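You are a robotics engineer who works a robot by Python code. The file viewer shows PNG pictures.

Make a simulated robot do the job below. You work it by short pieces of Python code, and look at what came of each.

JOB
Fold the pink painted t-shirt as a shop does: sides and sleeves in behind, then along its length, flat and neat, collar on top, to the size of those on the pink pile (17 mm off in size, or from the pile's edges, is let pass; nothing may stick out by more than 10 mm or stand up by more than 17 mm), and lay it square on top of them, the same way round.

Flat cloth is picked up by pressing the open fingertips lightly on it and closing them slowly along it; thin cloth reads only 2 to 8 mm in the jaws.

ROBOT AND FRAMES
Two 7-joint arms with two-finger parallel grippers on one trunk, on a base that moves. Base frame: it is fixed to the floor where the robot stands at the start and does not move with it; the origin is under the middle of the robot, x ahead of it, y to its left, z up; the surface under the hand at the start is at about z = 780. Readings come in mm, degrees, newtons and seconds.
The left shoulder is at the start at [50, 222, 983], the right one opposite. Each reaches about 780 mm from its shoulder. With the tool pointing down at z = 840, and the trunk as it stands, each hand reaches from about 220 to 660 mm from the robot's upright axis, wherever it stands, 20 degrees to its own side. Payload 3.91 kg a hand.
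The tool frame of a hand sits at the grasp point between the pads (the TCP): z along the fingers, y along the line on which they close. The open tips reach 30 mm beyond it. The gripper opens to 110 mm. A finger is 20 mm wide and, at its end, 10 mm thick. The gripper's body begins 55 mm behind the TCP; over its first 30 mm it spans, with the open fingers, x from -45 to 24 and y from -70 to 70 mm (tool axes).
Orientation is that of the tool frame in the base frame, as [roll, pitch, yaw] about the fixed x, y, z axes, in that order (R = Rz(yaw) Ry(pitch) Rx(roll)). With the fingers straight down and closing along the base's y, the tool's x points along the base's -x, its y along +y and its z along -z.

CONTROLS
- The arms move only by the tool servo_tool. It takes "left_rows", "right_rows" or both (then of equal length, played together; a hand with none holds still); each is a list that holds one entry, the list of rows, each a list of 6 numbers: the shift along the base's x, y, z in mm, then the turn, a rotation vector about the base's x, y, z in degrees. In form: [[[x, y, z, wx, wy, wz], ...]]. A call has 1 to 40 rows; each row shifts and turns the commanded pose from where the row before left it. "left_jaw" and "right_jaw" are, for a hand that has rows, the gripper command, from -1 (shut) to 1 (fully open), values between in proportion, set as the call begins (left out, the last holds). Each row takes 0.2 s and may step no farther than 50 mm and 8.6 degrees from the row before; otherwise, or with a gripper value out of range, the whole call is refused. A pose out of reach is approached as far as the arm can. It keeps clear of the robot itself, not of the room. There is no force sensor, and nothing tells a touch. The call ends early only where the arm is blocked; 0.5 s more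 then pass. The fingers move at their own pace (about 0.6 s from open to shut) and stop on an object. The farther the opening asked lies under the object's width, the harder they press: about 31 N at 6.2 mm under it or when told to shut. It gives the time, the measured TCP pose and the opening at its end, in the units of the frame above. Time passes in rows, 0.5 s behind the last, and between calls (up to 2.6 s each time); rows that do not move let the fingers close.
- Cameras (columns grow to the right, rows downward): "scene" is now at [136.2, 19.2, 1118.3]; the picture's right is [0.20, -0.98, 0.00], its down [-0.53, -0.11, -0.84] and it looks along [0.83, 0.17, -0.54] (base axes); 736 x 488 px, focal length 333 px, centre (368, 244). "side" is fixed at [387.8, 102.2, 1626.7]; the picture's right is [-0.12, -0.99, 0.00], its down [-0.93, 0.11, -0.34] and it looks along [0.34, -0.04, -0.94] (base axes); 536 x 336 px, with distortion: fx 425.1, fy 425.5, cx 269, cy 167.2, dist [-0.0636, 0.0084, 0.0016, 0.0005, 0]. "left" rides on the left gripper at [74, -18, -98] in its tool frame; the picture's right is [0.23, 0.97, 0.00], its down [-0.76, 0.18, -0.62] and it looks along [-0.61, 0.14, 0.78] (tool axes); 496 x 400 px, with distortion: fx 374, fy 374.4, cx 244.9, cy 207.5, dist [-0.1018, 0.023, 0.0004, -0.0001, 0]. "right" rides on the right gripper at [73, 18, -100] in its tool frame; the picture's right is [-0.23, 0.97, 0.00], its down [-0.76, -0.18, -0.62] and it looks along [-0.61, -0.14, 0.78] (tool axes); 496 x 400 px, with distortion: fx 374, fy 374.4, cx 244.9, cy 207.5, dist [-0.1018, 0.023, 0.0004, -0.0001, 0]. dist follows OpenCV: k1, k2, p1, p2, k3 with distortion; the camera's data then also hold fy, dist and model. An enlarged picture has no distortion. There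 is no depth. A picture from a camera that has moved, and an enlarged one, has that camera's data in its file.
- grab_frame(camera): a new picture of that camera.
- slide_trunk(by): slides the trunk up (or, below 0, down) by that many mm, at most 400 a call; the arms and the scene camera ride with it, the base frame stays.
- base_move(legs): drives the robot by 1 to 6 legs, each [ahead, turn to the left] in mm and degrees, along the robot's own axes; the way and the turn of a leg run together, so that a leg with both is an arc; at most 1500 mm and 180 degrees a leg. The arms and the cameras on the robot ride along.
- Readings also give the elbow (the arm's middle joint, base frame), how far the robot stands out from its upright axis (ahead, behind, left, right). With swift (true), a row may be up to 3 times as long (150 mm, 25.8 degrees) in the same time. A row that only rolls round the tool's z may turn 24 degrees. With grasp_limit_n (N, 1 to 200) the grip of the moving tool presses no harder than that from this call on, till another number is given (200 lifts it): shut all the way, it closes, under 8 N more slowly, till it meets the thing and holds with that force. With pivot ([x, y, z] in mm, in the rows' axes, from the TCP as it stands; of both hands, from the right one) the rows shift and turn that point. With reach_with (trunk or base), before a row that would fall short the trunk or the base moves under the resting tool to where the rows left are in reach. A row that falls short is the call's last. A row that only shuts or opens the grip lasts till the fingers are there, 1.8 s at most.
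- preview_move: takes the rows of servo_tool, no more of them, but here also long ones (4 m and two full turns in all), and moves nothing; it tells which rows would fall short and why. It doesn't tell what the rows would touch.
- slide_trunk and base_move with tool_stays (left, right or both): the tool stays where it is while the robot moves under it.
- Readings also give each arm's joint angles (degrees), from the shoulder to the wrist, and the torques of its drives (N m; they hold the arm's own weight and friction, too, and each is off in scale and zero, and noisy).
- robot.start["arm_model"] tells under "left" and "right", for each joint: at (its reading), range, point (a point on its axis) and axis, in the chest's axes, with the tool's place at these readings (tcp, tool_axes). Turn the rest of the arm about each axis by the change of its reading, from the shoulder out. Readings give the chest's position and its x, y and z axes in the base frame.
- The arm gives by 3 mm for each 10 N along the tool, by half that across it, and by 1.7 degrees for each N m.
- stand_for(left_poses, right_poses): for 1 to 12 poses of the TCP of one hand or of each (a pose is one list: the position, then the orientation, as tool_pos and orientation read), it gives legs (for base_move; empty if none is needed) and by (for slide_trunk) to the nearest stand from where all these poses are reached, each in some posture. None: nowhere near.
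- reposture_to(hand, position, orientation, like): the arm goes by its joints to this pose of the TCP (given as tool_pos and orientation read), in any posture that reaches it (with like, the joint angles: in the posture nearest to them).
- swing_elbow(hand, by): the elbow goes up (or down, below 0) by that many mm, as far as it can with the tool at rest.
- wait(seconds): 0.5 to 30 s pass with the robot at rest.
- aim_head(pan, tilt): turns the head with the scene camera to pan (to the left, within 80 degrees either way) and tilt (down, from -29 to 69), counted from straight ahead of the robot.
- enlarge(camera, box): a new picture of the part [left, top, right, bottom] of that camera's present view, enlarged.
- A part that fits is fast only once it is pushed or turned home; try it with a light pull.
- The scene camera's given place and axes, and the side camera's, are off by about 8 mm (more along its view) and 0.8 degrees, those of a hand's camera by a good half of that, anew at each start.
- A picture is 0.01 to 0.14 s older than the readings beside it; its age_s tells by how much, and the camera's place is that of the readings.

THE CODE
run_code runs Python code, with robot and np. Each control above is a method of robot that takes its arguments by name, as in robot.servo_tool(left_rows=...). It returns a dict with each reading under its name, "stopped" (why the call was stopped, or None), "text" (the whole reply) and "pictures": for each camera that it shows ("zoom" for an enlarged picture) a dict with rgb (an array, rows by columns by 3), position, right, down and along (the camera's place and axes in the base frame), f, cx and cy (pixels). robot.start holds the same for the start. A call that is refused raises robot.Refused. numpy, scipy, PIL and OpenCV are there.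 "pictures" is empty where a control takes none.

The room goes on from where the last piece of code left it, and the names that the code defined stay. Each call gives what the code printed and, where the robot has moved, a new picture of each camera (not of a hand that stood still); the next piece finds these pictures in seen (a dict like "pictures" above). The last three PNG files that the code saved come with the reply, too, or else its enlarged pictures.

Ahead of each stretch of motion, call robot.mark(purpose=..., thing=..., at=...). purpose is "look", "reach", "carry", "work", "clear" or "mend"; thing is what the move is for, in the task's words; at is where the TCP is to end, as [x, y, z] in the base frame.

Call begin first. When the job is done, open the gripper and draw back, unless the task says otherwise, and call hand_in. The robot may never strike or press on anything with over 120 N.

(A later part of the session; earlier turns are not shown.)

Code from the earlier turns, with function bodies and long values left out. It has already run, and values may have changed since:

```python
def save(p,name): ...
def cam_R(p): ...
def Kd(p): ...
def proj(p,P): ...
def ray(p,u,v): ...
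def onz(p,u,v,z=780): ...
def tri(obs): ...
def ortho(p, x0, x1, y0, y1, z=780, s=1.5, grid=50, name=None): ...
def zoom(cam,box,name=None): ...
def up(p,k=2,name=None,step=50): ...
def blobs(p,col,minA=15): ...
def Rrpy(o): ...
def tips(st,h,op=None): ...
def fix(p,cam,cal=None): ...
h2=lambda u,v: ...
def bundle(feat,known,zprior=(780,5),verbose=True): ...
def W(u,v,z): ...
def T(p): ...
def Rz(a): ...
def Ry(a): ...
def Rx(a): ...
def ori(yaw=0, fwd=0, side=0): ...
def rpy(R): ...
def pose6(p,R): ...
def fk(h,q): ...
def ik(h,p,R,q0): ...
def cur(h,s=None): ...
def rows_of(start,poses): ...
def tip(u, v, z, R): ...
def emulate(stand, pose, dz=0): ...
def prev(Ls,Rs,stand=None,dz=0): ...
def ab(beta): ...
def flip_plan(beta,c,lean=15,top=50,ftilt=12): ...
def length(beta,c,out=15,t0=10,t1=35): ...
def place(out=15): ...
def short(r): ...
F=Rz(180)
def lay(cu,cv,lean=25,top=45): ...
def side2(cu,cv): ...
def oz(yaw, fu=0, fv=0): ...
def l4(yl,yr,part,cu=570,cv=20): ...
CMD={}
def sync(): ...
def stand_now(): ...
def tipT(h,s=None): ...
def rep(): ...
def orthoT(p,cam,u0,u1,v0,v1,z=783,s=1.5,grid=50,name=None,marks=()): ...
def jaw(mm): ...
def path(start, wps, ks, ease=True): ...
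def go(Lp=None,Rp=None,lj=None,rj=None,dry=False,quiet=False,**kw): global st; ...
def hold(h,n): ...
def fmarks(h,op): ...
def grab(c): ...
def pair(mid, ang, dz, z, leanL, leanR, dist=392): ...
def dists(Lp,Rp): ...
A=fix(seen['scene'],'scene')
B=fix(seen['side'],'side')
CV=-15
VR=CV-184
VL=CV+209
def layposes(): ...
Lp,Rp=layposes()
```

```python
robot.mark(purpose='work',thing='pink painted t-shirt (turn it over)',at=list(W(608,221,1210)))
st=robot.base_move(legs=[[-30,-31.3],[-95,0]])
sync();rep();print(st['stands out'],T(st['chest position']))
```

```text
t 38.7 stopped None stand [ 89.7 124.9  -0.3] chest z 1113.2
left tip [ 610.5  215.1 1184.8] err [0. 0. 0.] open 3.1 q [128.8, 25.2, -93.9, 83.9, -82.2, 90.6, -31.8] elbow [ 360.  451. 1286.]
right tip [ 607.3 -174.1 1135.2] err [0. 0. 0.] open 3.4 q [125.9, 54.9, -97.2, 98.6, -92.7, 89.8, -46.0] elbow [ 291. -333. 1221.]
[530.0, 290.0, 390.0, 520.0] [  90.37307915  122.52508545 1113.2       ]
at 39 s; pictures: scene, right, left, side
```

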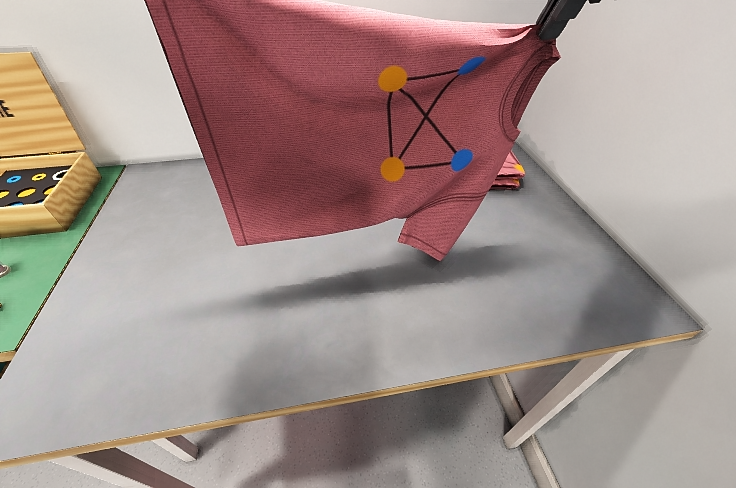

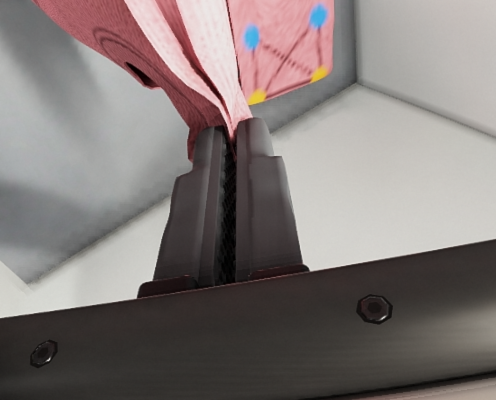

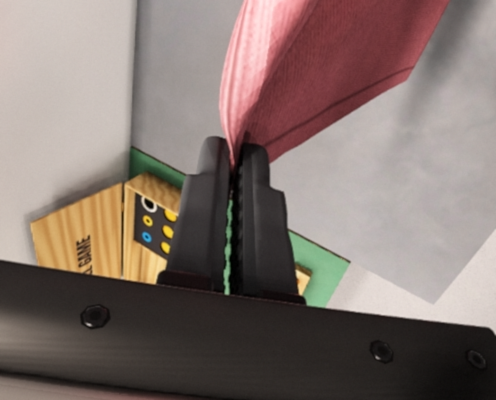

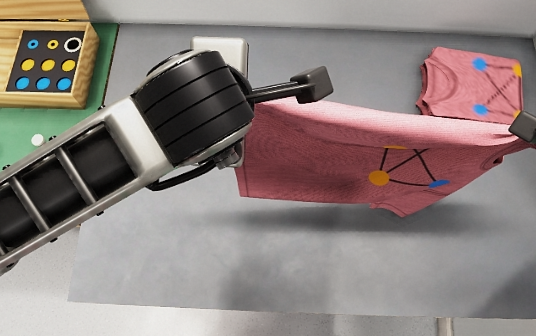

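```python
VR=-170;VL=218
R_=[(730,1138,42),(810,1132,50),(765,1098,48),(650,1000,40)]
L_=[(738,1188,42),(825,1184,50),(782,1152,48),(660,1055,38)]
ks=[7,14,20,29]
Rp=path(CMD['right'],[tip(u,VR,z,ori(-90,6,l)) for u,z,l in R_],ks);Lp=path(CMD['left'],[tip(u,VL,z,ori(-90,0,l)@F) for u,z,l in L_],ks)
print(dists(Lp,Rp))
robot.mark(purpose='work',thing='pink painted t-shirt (lay it face down)',at=list(Lp[-1][0]))
go(Lp,Rp);print(st['stands out'])
```

```text
[392. 392. 392. 392. 392. 392. 391. 391. 391. 391. 391. 392. 392. 392.
 392. 392. 392. 392. 392. 392. 392. 392. 392. 392. 392. 392. 392. 392.
 392.]
t 45.1 stopped None stand [ 89.2 124.9  -0.3] chest z 1114.2
left tip [ 659.6  218.3 1055.1] err [-0.4  0.3  0.1] open 3.1 q [117.2, 29.1, -103.9, 96.8, -102.2, 72.5, -19.0] elbow [ 384.  471. 1233.]
right tip [ 649.3 -170.4  999.8] err [-0.7 -0.4 -0.2] open 3.4 q [110.0, 58.9, -104.7, 107.8, -114.8, 68.5, -33.5] elbow [ 299. -346. 1168.]
[580.0, 290.0, 420.0, 530.0]
at 45 s; pictures: scene, right, left, side
```

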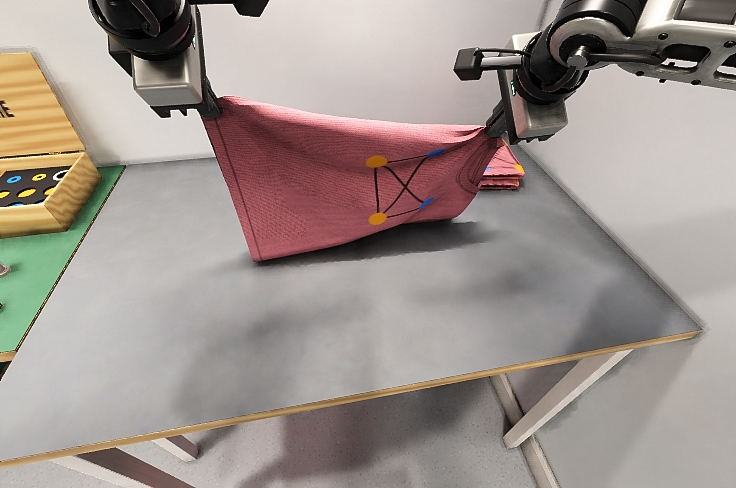

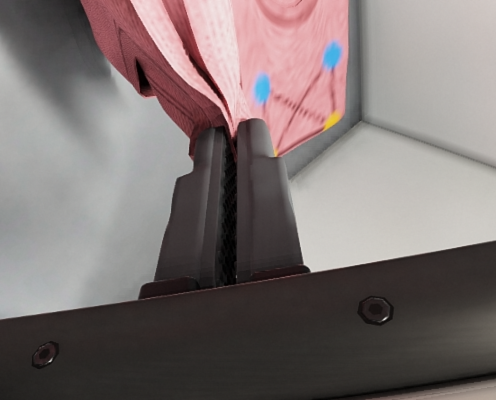

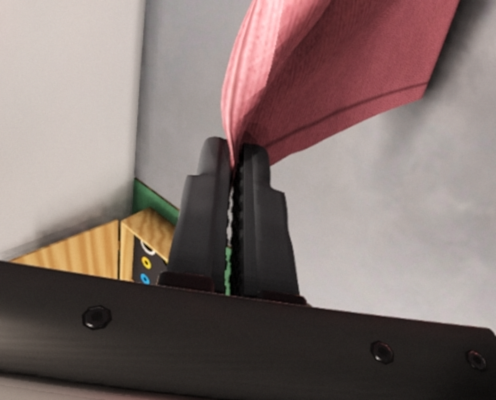

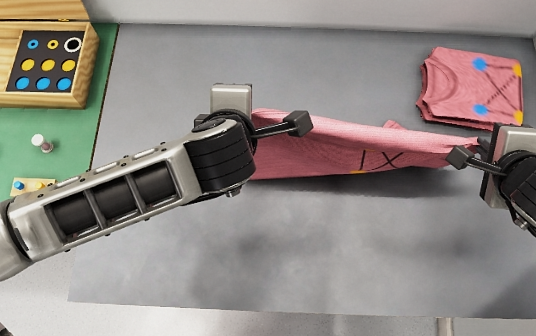

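```python
zz=zoom('scene',[210,190,390,300],'z1.png')
A=fix(seen['scene'],'scene');print(T(onz(A,255,262,782)).round())
zoom('left',[330,0,496,130],'z2.png');zoom('side',[300,90,500,200],'z3.png');
```

```text
[645. 225. 782.]
at 46 s; pictures: z1.png, z2.png, z3.png
```

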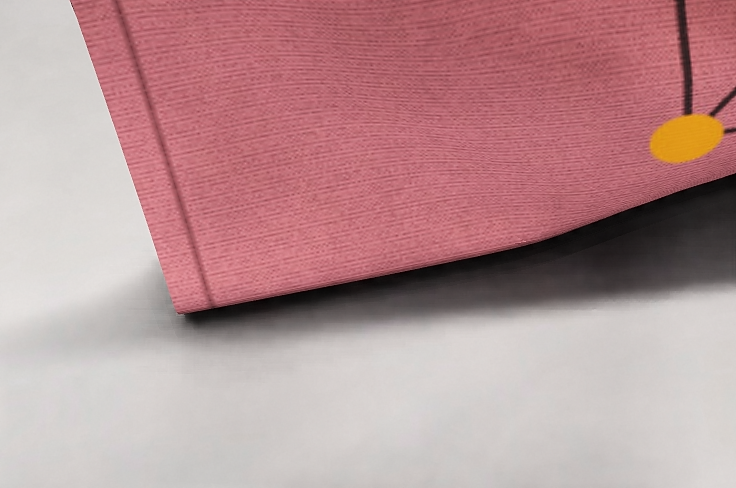

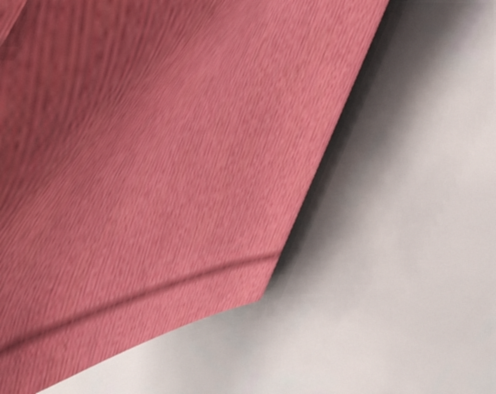

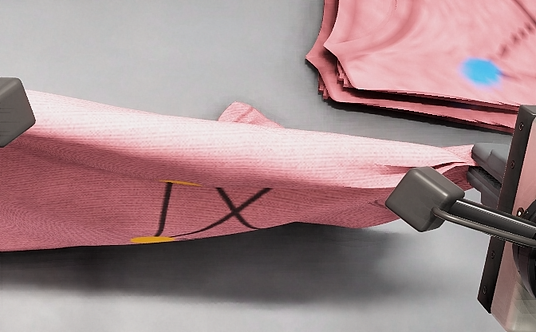

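```python
R_=[(540,900,33),(462,828,27),(432,803,25)]
L_=[(545,955,28),(458,882,16),(415,848,8)]
ks=[9,16,20]
Rp=path(CMD['right'],[tip(u,VR,z,ori(-90,6,l)) for u,z,l in R_],ks);Lp=path(CMD['left'],[tip(u,VL+1,z,ori(-90,0,l)@F) for u,z,l in L_],ks)
print(dists(Lp,Rp))
robot.mark(purpose='work',thing='pink painted t-shirt (lay it face down)',at=list(Lp[-1][0]))
go(Lp,Rp);print(st['stands out'])
orthoT(grab('scene'),'scene',370,850,-300,330,z=786,s=1.6,name='o1.png');
```

```text
[392. 392. 392. 392. 393. 393. 393. 393. 393. 393. 393. 393. 393. 393.
 393. 393. 392. 392. 392. 392.]
t 50.7 stopped None stand [ 89.2 124.9  -0.3] chest z 1113.3
left tip [414.8 218.7 847.7] err [-0.4 -0.4 -0.3] open 3.1 q [101.9, 33.3, -112.9, 131.5, -101.9, 72.6, 9.8] elbow [ 398.  491. 1159.]
right tip [ 431.6 -170.4  803.2] err [-0.5 -0.4  0.2] open 3.1 q [88.9, 78.3, -119.8, 140.9, -142.4, 68.9, -12.8] elbow [ 215. -389. 1102.]
[370.0, 290.0, 440.0, 570.0]
at 51 s; pictures: scene, right, left, side, o1.png
```

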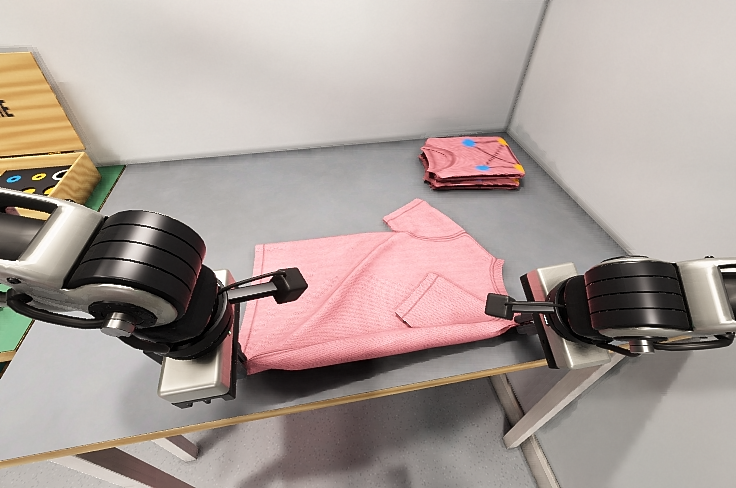

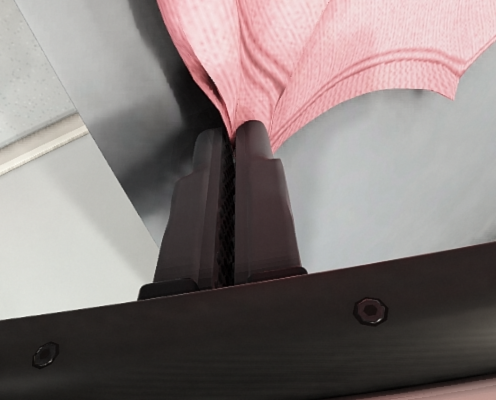

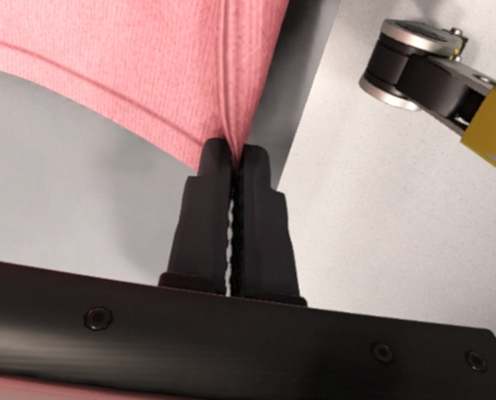

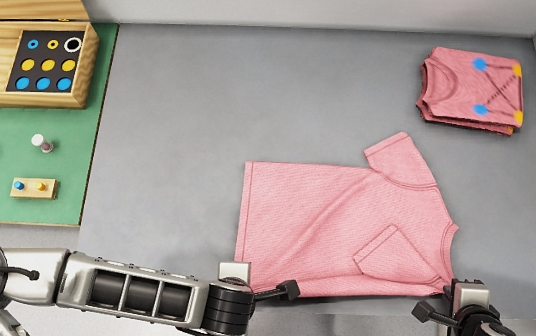

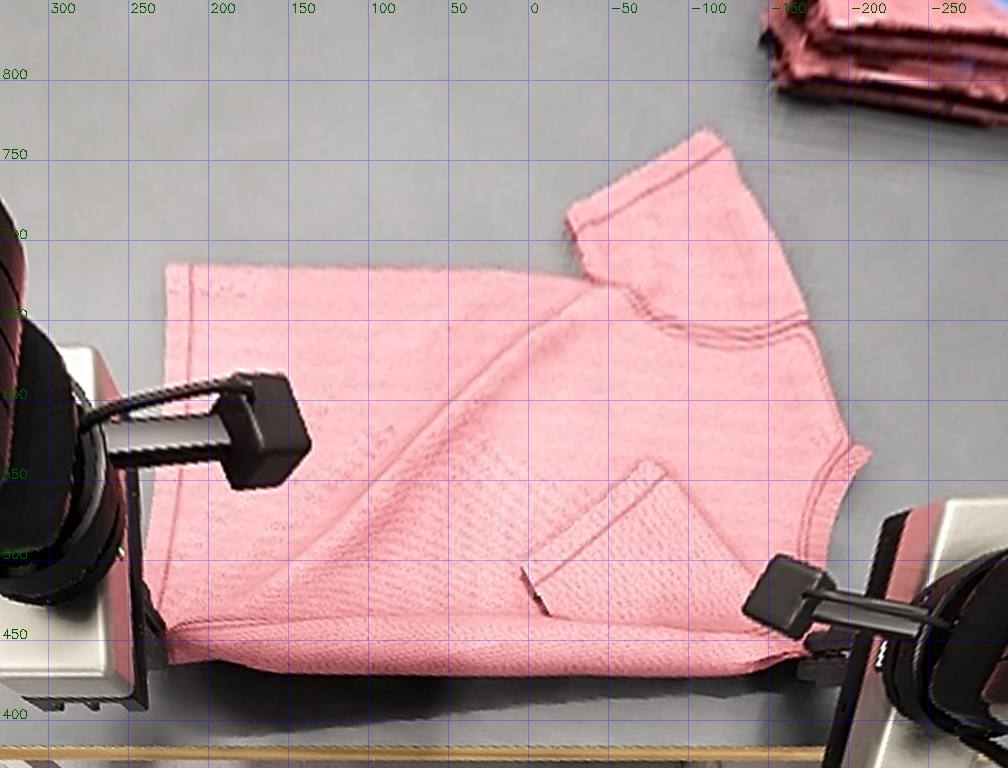

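```python
Lp=path(CMD['left'],[tip(377,223,815,ori(-90,0,5)@F)],[7]);Rp=path(CMD['right'],[tip(436,VR,793,ori(-90,6,24))],[7])
print(dists(Lp,Rp))
robot.mark(purpose='work',thing='pink painted t-shirt (lay it face down)',at=list(Lp[-1][0]))
go(Lp,Rp);print(st['stands out'])
orthoT(grab('scene'),'scene',370,850,-300,330,z=786,s=1.6,name='o1.png');
```

```text
[392. 393. 394. 395. 396. 397. 398.]
t 52.6 stopped None stand [ 89.2 125.   -0.3] chest z 1113.7
left tip [376.9 222.6 814.8] err [-0.2 -0.4 -0.2] open 3.1 q [97.7, 32.3, -117.1, 135.2, -107.3, 70.6, 15.6] elbow [ 402.  488. 1140.]
right tip [ 435.4 -170.5  793.2] err [-0.7 -0.6  0.1] open 3.1 q [91.4, 76.3, -124.0, 138.7, -142.3, 66.9, -11.8] elbow [ 225. -386. 1105.]
[370.0, 290.0, 430.0, 570.0]
at 53 s; pictures: scene, right, left, side, o1.png
```

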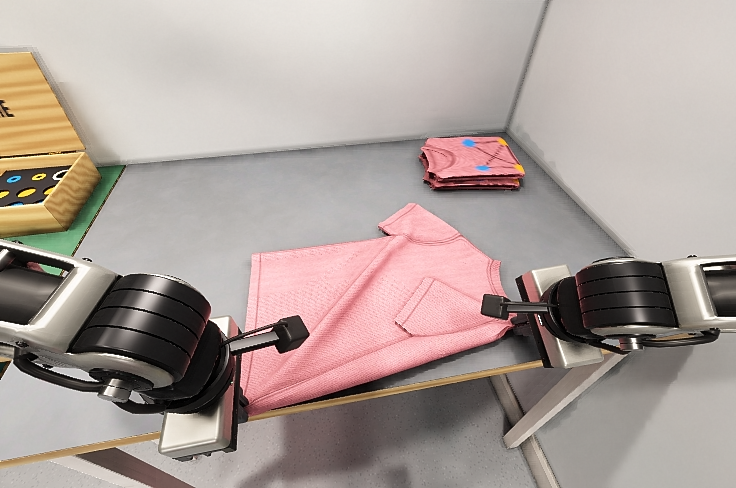

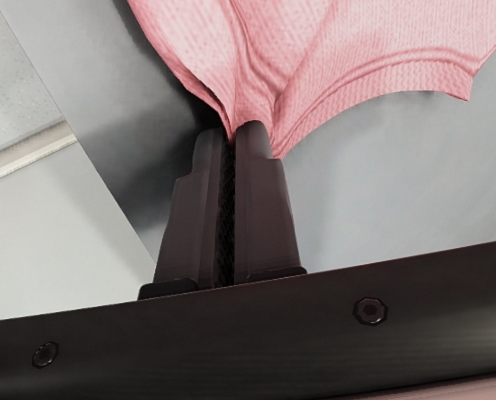

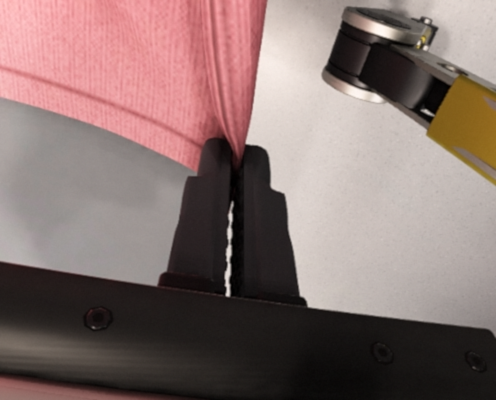

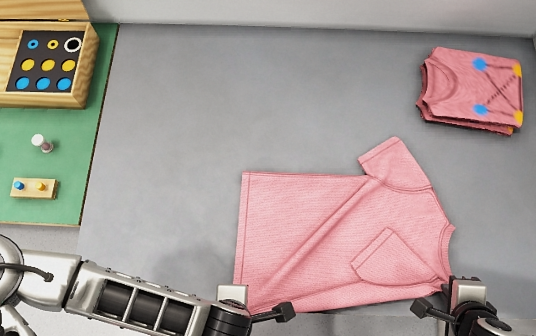

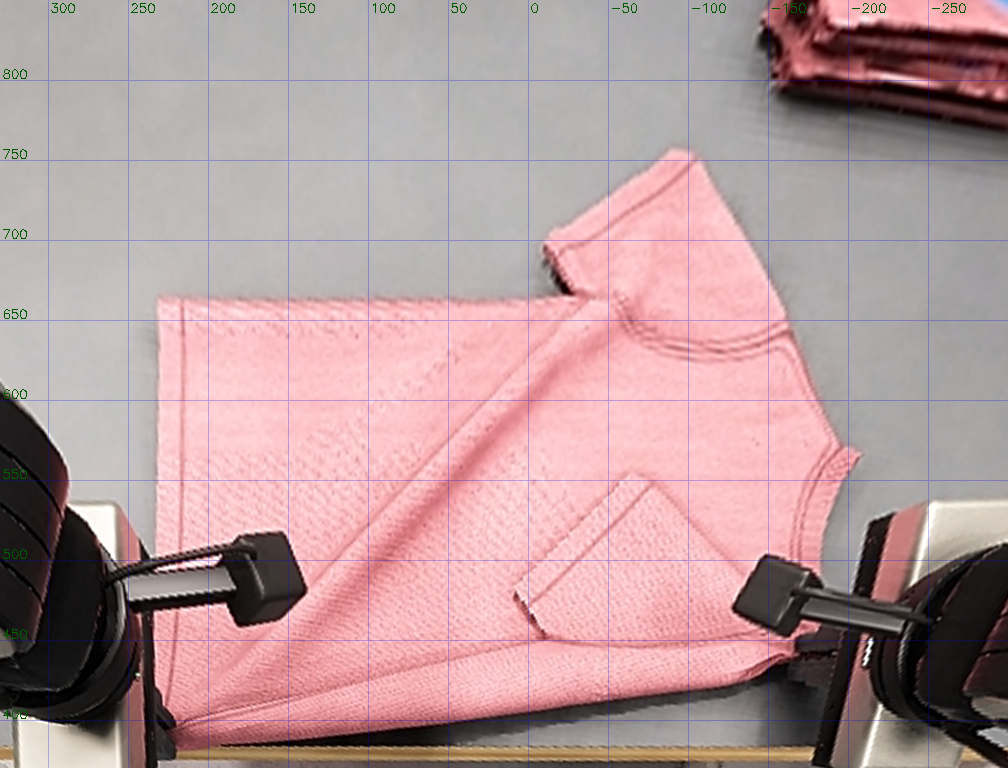

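```python
Lp=path(CMD['left'],[tip(398,221,826,ori(-90,0,-6)@F),tip(425,220,818,ori(-90,0,-18)@F),tip(438,219,802,ori(-90,0,-28)@F)],[4,8,12])
Rp=path(CMD['right'],[tip(420,-178,792,ori(-90,6,14))],[12])
print(dists(Lp,Rp))
robot.mark(purpose='work',thing='near side of the pink painted t-shirt (fold in)',at=list(Lp[-1][0]))
go(Lp,Rp);print(st['stands out'])
orthoT(grab('scene'),'scene',370,850,-300,330,z=786,s=1.6,name='o1.png');
```

```text
[398. 397. 397. 397. 396. 396. 396. 396. 397. 397. 397. 398.]
t 55.4 stopped None stand [ 89.2 124.9  -0.3] chest z 1113.7
left tip [437.4 219.  802.1] err [-0.6  0.   0.1] open 3.1 q [88.1, 26.5, -109.7, 92.2, -66.8, 82.2, -29.6] elbow [ 416.  459. 1098.]
right tip [ 420.  -178.3  792.7] err [-0.2 -0.3  0.7] open 3.1 q [94.2, 76.1, -122.1, 135.7, -126.6, 69.6, -21.1] elbow [ 225. -385. 1109.]
[510.0, 290.0, 410.0, 570.0]
at 55 s; pictures: scene, right, left, side, o1.png
```

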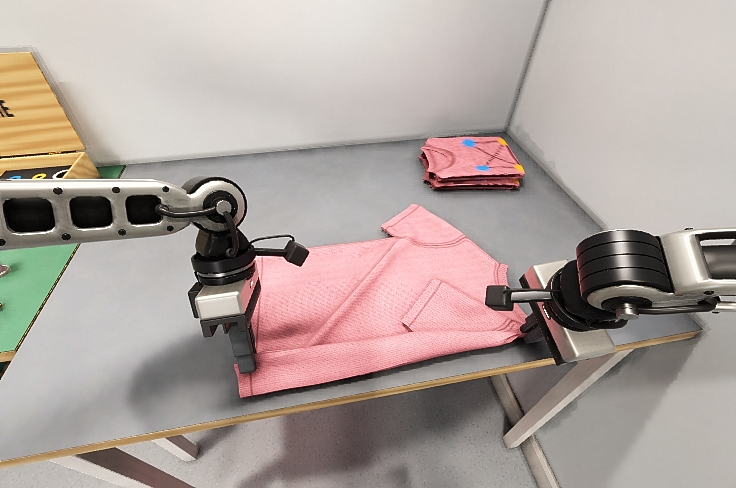

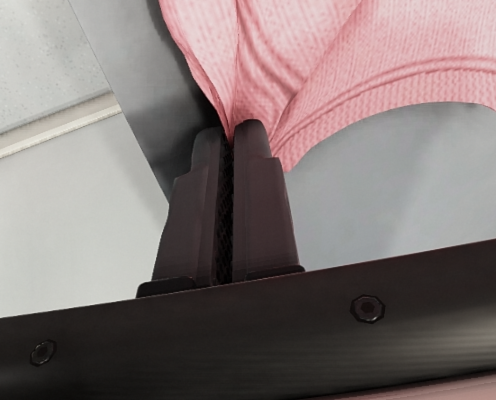

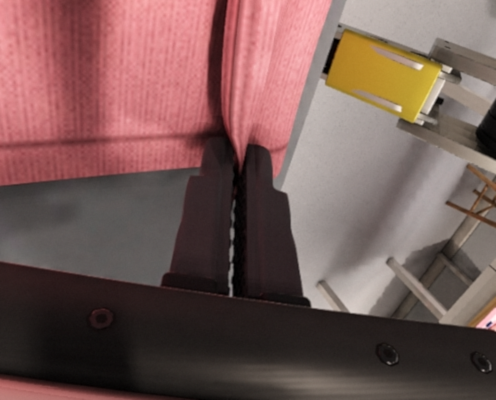

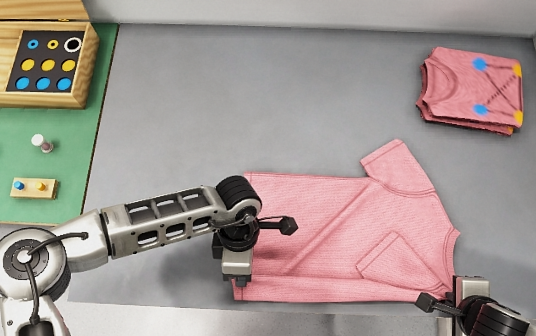

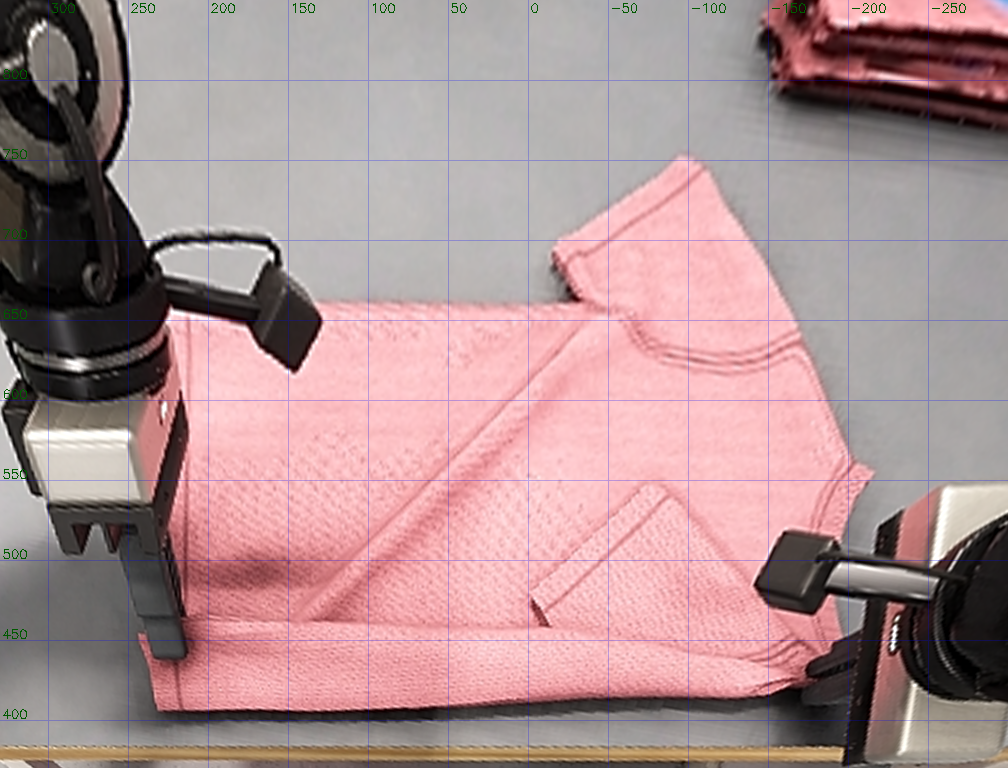

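```python
za_=zoom('scene',[370,190,550,360],'z1.png')
zb_=zoom('scene',[220,240,420,410],'z2.png')
zc_=zoom('side',[225,130,470,320],'z3.png')
```

```text
at 55 s; pictures: z1.png, z2.png, z3.png
```

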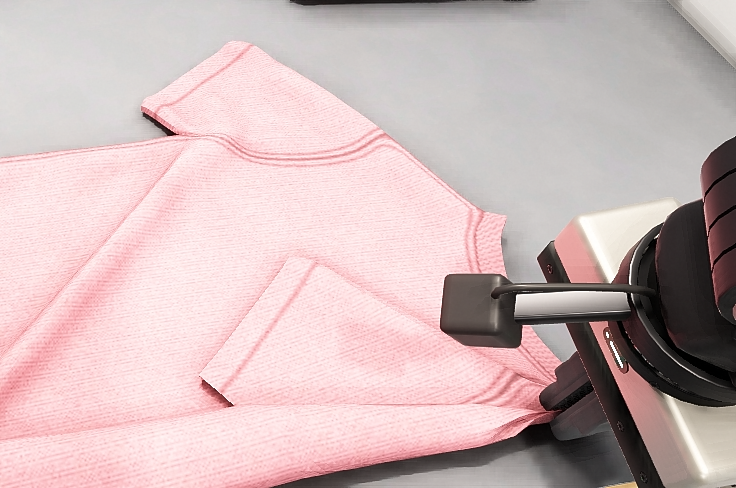

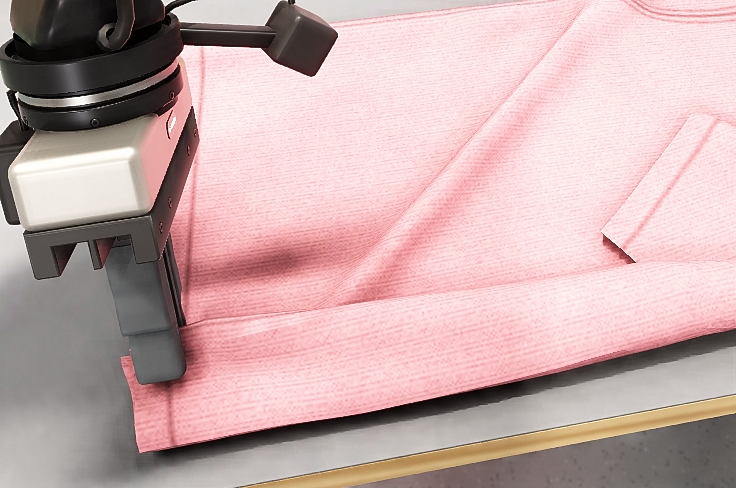

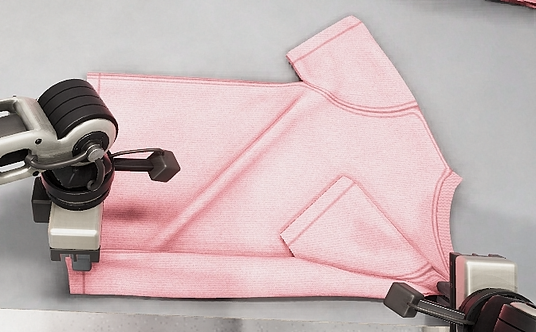

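```python
robot.mark(purpose='clear',thing='near hem corner',at=list(tip(470,219,840,ori(-90,0,-28)@F)[0]))
RL=ori(-90,0,-4)@F
Lp=hold('left',2)+path(CMD['left'],[tip(462,219,826,ori(-90,0,-28)@F),tip(560,216,850,ori(-90,0,-14)@F),tip(653,213,812,RL)],[4,9,15])
robot.mark(purpose='reach',thing='far hem corner of the pink painted t-shirt',at=list(Lp[-1][0]))
go(Lp,None,lj=36,grasp_limit_n=28)
orthoT(grab('left'),'left',600,720,140,280,z=786,s=4,grid=20,name='o2.png',marks=fmarks('left',36));
orthoT(grab('scene'),'scene',370,850,-300,330,z=786,s=1.6,name='o1.png');
```

```text
t 59.5 stopped None stand [ 89.2 125.   -0.3] chest z 1113.5
left tip [652.1 213.3 812.9] err [-0.9  0.2  0.9] open 36.3 q [88.5, 9.7, -107.3, 49.6, -77.1, 78.9, -51.3] elbow [ 438.  374. 1100.]
right tip [ 419.9 -178.2  792.7] err [-0.2 -0.2  0.7] open 3.1 q [94.2, 76.1, -122.1, 135.7, -126.6, 69.7, -21.1] elbow [ 225. -385. 1109.]
at 60 s; pictures: scene, left, side, o2.png, o1.png
```

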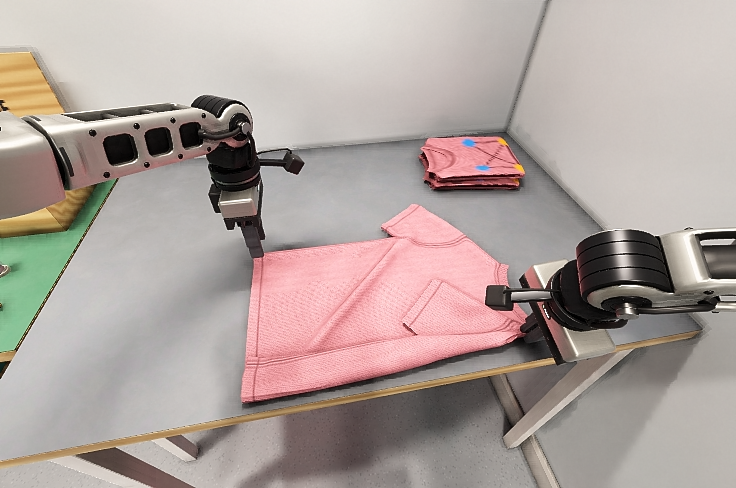

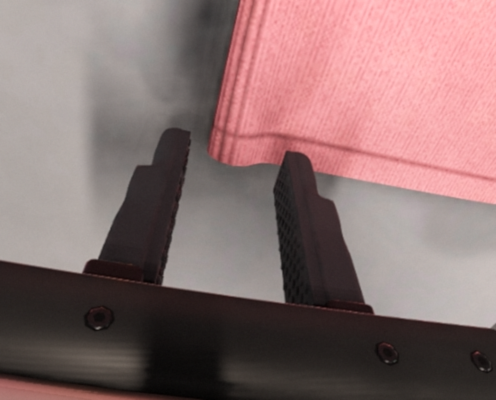

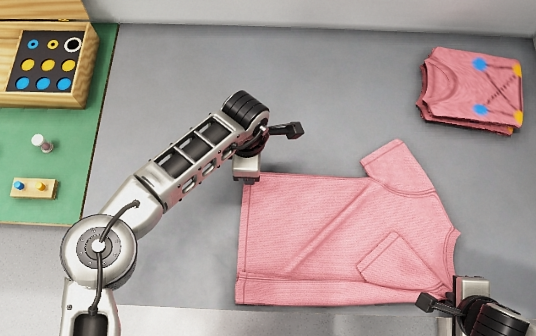

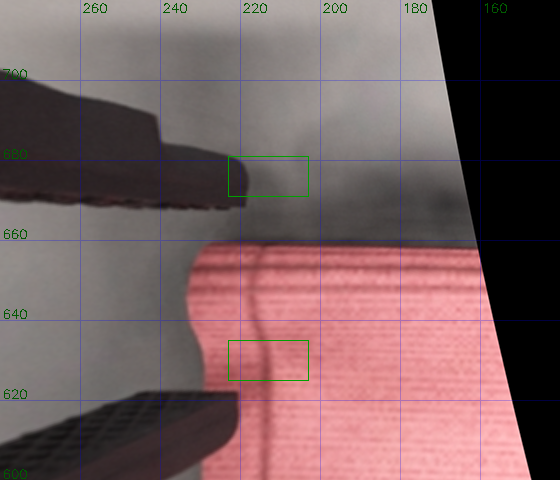

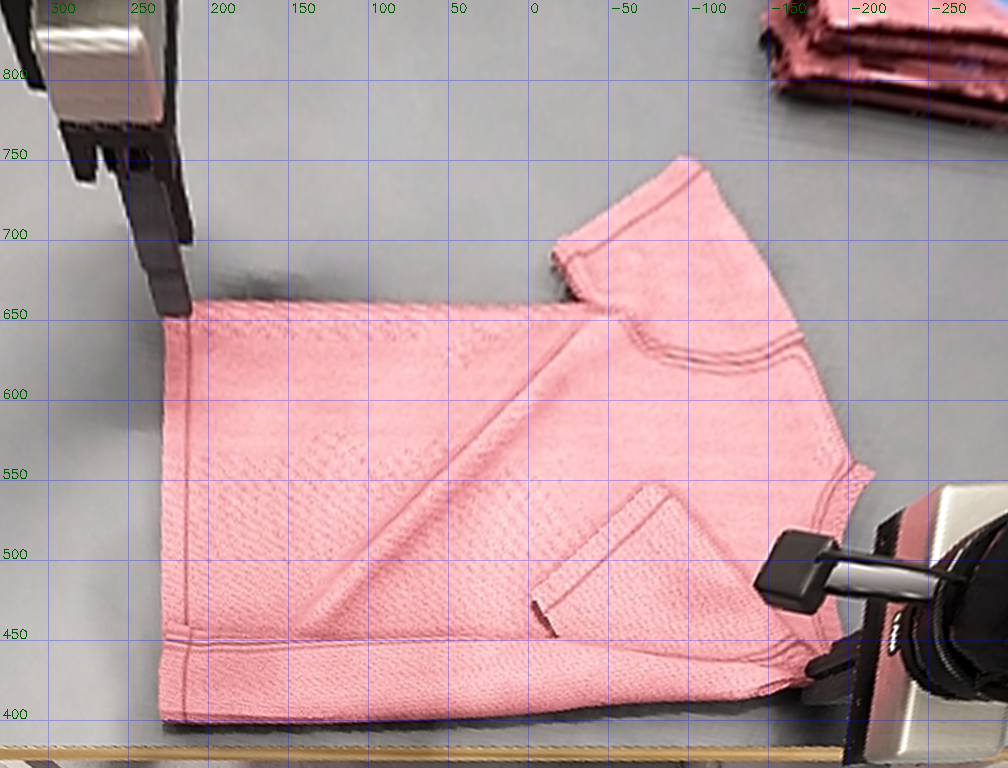

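```python
Lp=path(CMD['left'],[tip(648,214,780.3,RL)],[5])
robot.mark(purpose='reach',thing='far hem corner of the pink painted t-shirt',at=list(Lp[-1][0]))
go(Lp,None)
go(hold('left',1),None,lj=0,grasp_limit_n=7.5)
orthoT(grab('scene'),'scene',370,850,-300,330,z=786,s=1.6,name='o1.png');
```

```text
t 60.8 stopped None stand [ 89.3 125.   -0.3] chest z 1113.6
left tip [647.6 213.7 782.3] err [-0.5 -0.4  2. ] open 36.0 q [85.5, 9.5, -108.2, 49.3, -78.5, 75.9, -51.1] elbow [ 437.  374. 1084.]
right tip [ 419.9 -178.3  792.8] err [-0.3 -0.3  0.8] open 3.1 q [94.2, 76.1, -122.1, 135.7, -126.6, 69.7, -21.1] elbow [ 225. -385. 1109.]
t 63.4 stopped None stand [ 89.2 124.9  -0.3] chest z 1113.5
left tip [646.8 213.5 782.6] err [-1.2 -0.5  2.3] open 3.4 q [85.4, 9.6, -108.0, 49.2, -78.3, 76.0, -51.3] elbow [ 437.  374. 1084.]
right tip [ 419.7 -178.4  792.7] err [-0.4 -0.5  0.7] open 3.1 q [94.2, 76.0, -122.1, 135.7, -126.6, 69.7, -21.1] elbow [ 225. -385. 1109.]
at 63 s; pictures: scene, left, side, o1.png
```

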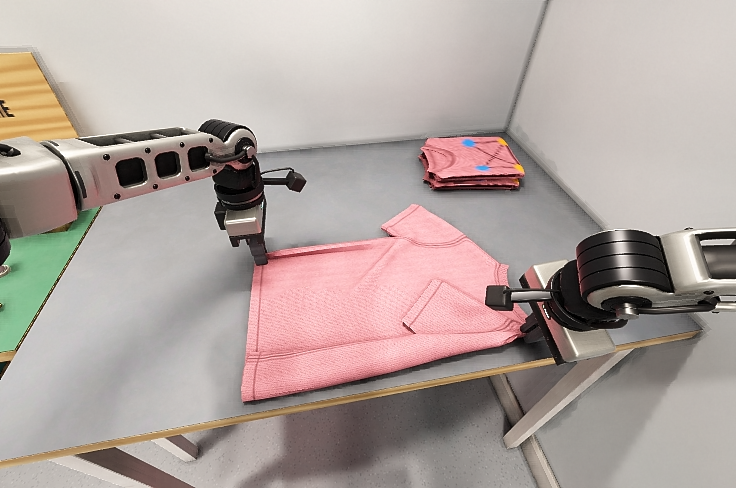

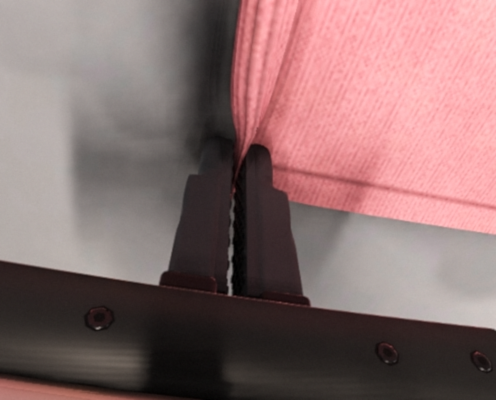

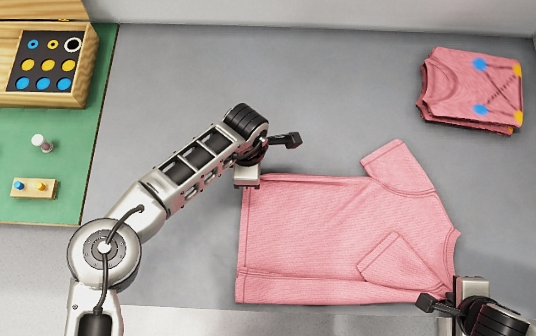

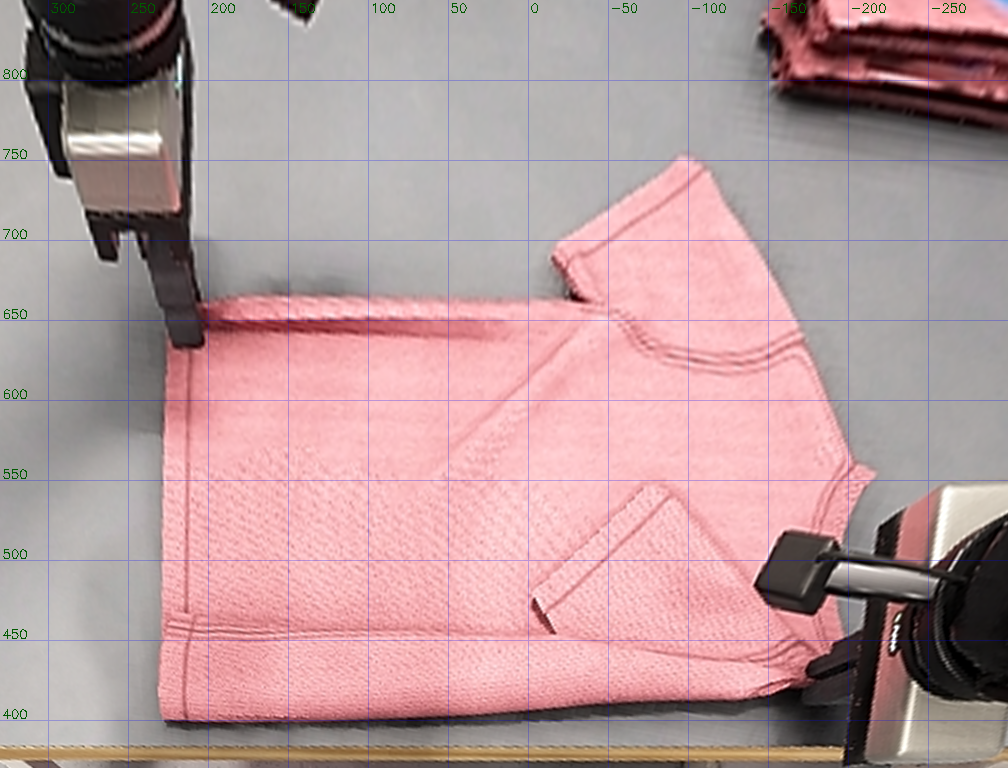

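```python
RS=ori(-136)
Rp=hold('right',2)+path(CMD['right'],[tip(418,-178,828,ori(-90,5,10)),tip(450,-115,845,ori(-112,2,4)),tip(486,-44,818,RS)],[4,9,15])
robot.mark(purpose='reach',thing='near sleeve of the pink painted t-shirt',at=list(Rp[-1][0]))
go(None,Rp,rj=30,grasp_limit_n=28);print(st['stands out'])
orthoT(grab('right'),'right',420,580,-130,30,z=791,s=4,grid=20,name='o2.png',marks=fmarks('right',30));
orthoT(grab('scene'),'scene',370,850,-300,330,z=786,s=1.6,name='o1.png');
```

```text
t 67.5 stopped None stand [ 89.2 124.9  -0.3] chest z 1115.4
left tip [646.9 213.6 782.6] err [-1.  -0.3  2.3] open 2.8 q [85.2, 9.5, -108.0, 49.0, -78.3, 75.8, -51.5] elbow [ 437.  374. 1084.]
right tip [485.8 -43.9 818. ] err [-0.2  0.1  0. ] open 30.1 q [92.4, 43.9, -108.2, 112.2, -94.9, 74.0, 24.4] elbow [ 366. -293. 1119.]
[620.0, 290.0, 320.0, 480.0]
at 68 s; pictures: scene, right, side, o2.png, o1.png
```

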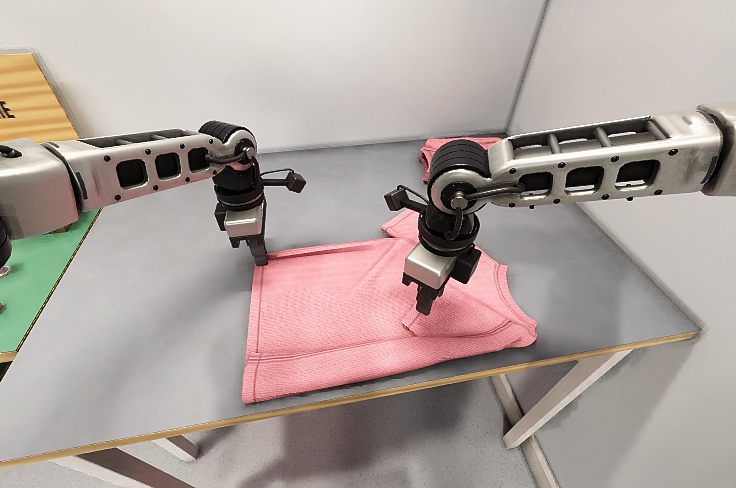

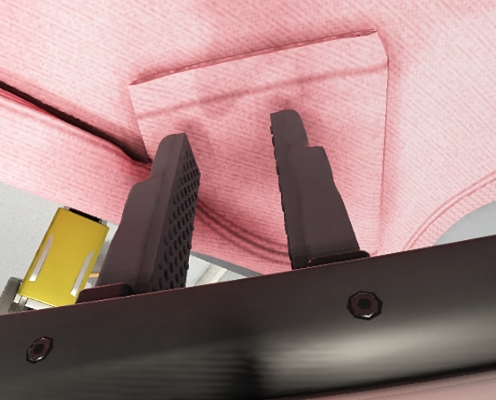

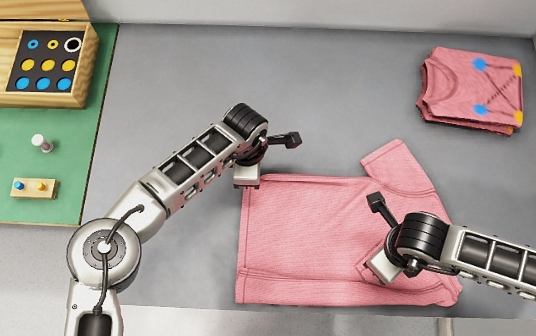

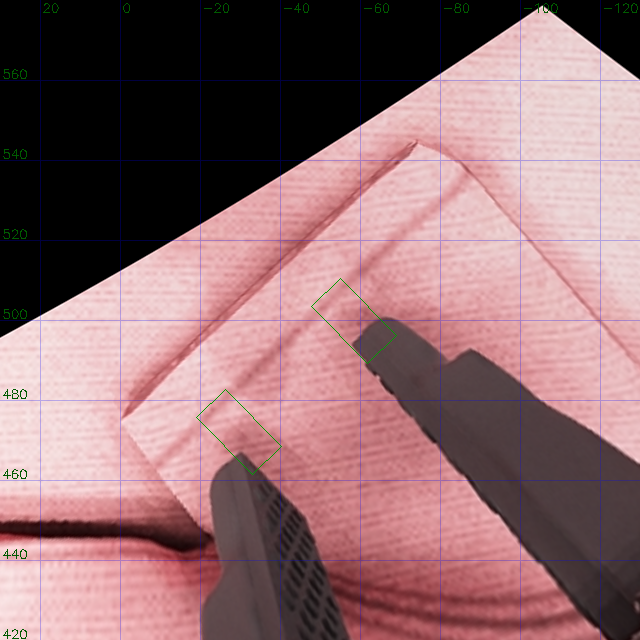

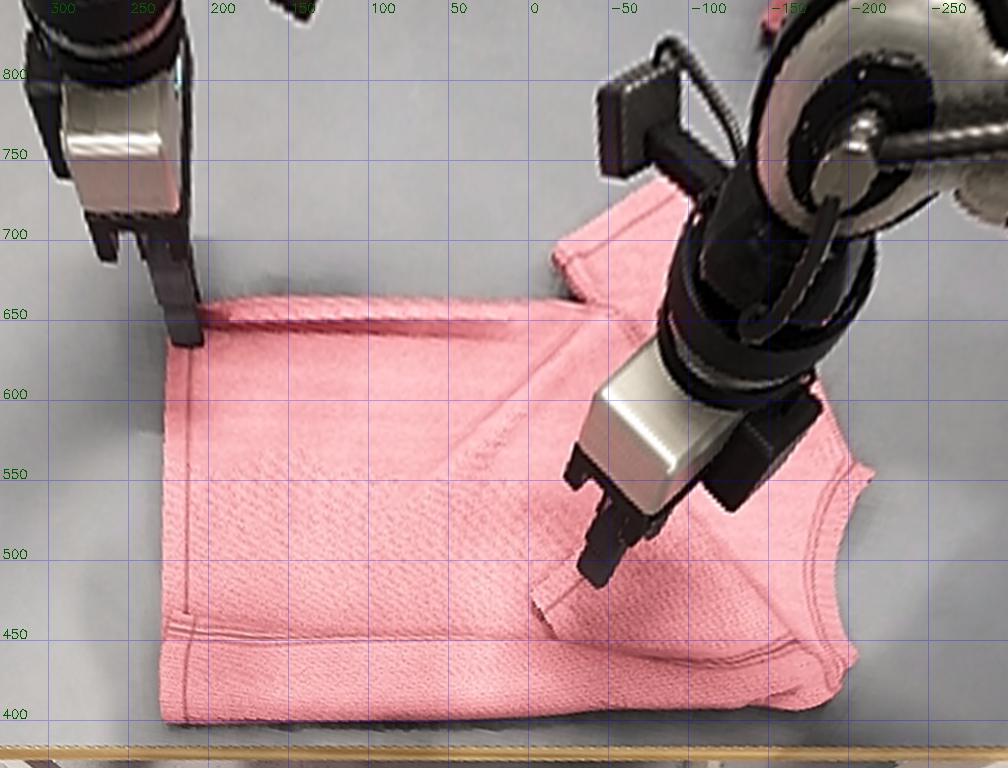

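```python
Rp=path(CMD['right'],[tip(488,-41,783,RS)],[5])
robot.mark(purpose='reach',thing='near sleeve of the pink painted t-shirt',at=list(Rp[-1][0]))
go(None,Rp)
go(None,hold('right',1),rj=0,grasp_limit_n=7.5)
```

```text
t 68.9 stopped None stand [ 89.2 124.9  -0.3] chest z 1111.9
left tip [646.9 213.7 782.6] err [-1.1 -0.3  2.3] open 2.8 q [85.5, 9.7, -107.9, 49.4, -78.2, 76.1, -51.3] elbow [ 437.  375. 1083.]
right tip [487.4 -41.7 784.4] err [-0.7 -0.6  1.4] open 30.1 q [90.5, 41.8, -111.9, 109.8, -97.4, 69.7, 24.9] elbow [ 373. -286. 1107.]
t 71.1 stopped None stand [ 89.2 125.   -0.3] chest z 1112.1
left tip [646.8 213.6 782.6] err [-1.1 -0.3  2.3] open 2.8 q [85.5, 9.7, -107.9, 49.4, -78.2, 76.1, -51.3] elbow [ 437.  375. 1083.]
right tip [487.7 -41.1 784.4] err [-0.4 -0.2  1.4] open 2.5 q [90.4, 41.9, -111.7, 109.8, -97.4, 69.5, 24.7] elbow [ 372. -286. 1106.]
at 71 s; pictures: scene, right, side
```

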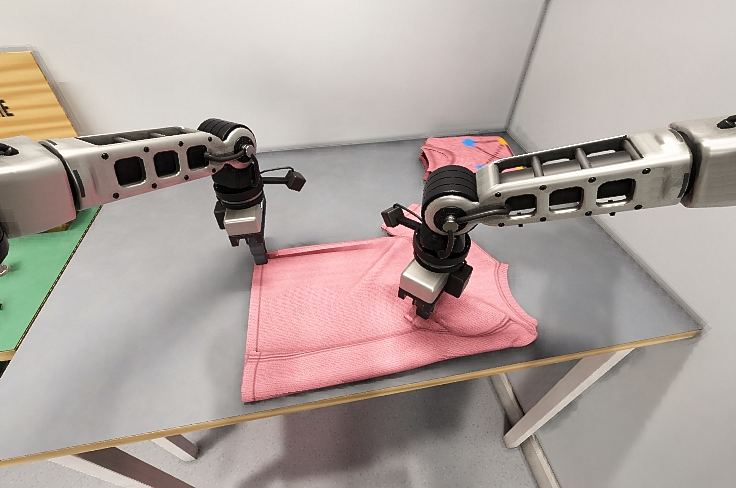

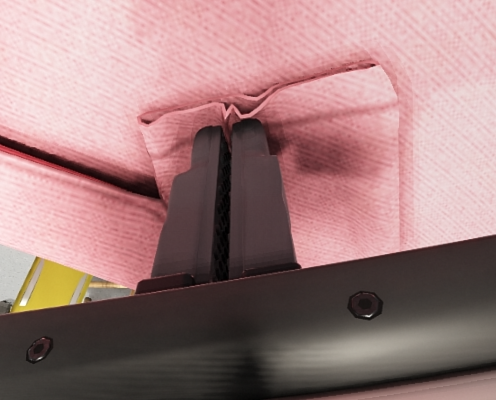

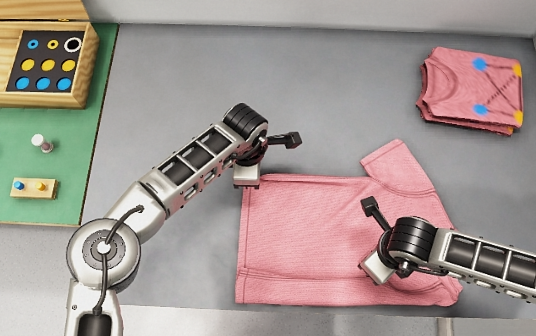

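```python
Rp=path(CMD['right'],[tip(496,-45,803,ori(-139)),tip(524,-59,800,ori(-147))],[3,9])
robot.mark(purpose='work',thing='near sleeve of the pink painted t-shirt (pull flat)',at=list(Rp[-1][0]))
go(None,Rp,rj=0,grasp_limit_n=20)
orthoT(grab('scene'),'scene',370,850,-300,330,z=788,s=1.6,name='o1.png');
```

```text
t 73.3 stopped None stand [ 89.2 124.9  -0.3] chest z 1112.1
left tip [646.8 213.6 782.6] err [-1.1 -0.3  2.3] open 2.8 q [85.5, 9.7, -107.9, 49.4, -78.2, 76.1, -51.3] elbow [ 437.  375. 1083.]
right tip [523.2 -59.  800.3] err [-0.8 -0.   0.3] open 2.2 q [91.3, 42.1, -109.3, 102.6, -93.1, 71.8, 27.2] elbow [ 372. -287. 1111.]
at 73 s; pictures: scene, right, side, o1.png
```

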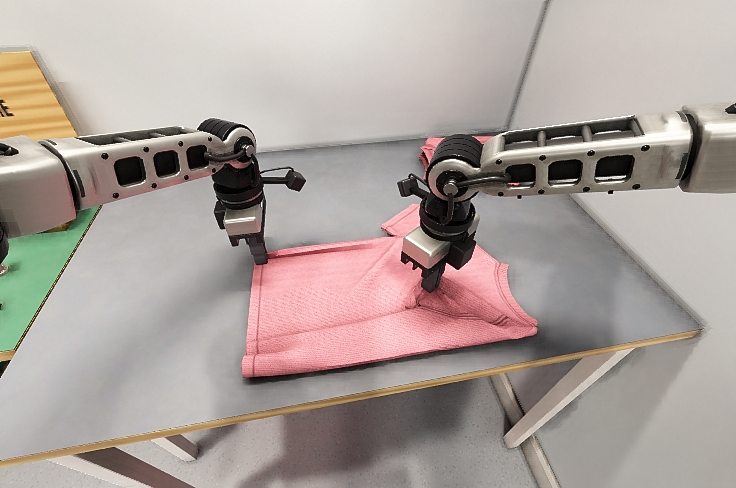

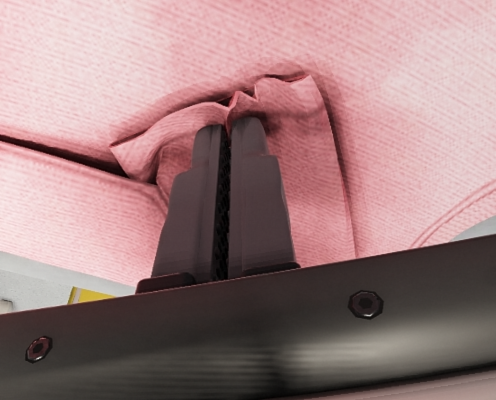

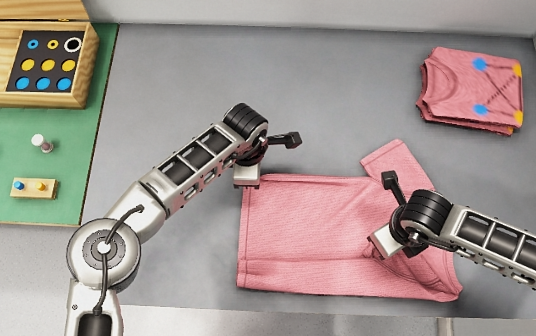

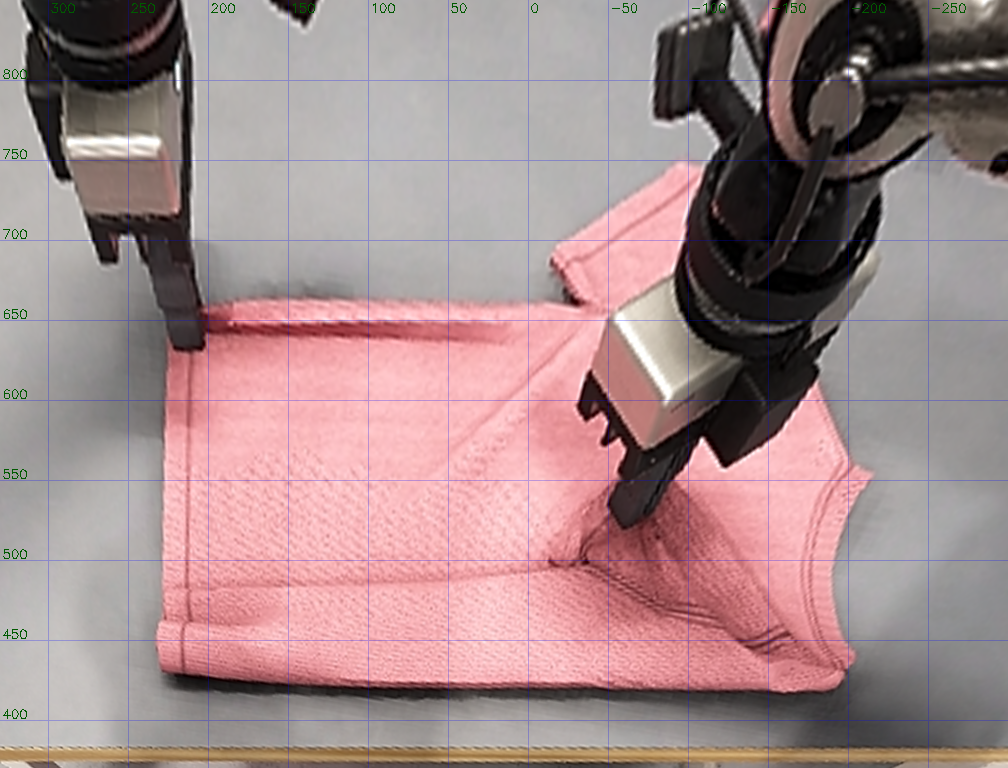

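```python
za_=zoom('scene',[370,250,550,370],'z1.png')
zb_=zoom('scene',[230,280,410,400],'z2.png')
zc_=zoom('right',[0,50,380,280],'z3.png')
```

```text
at 73 s; pictures: z1.png, z2.png, z3.png
```

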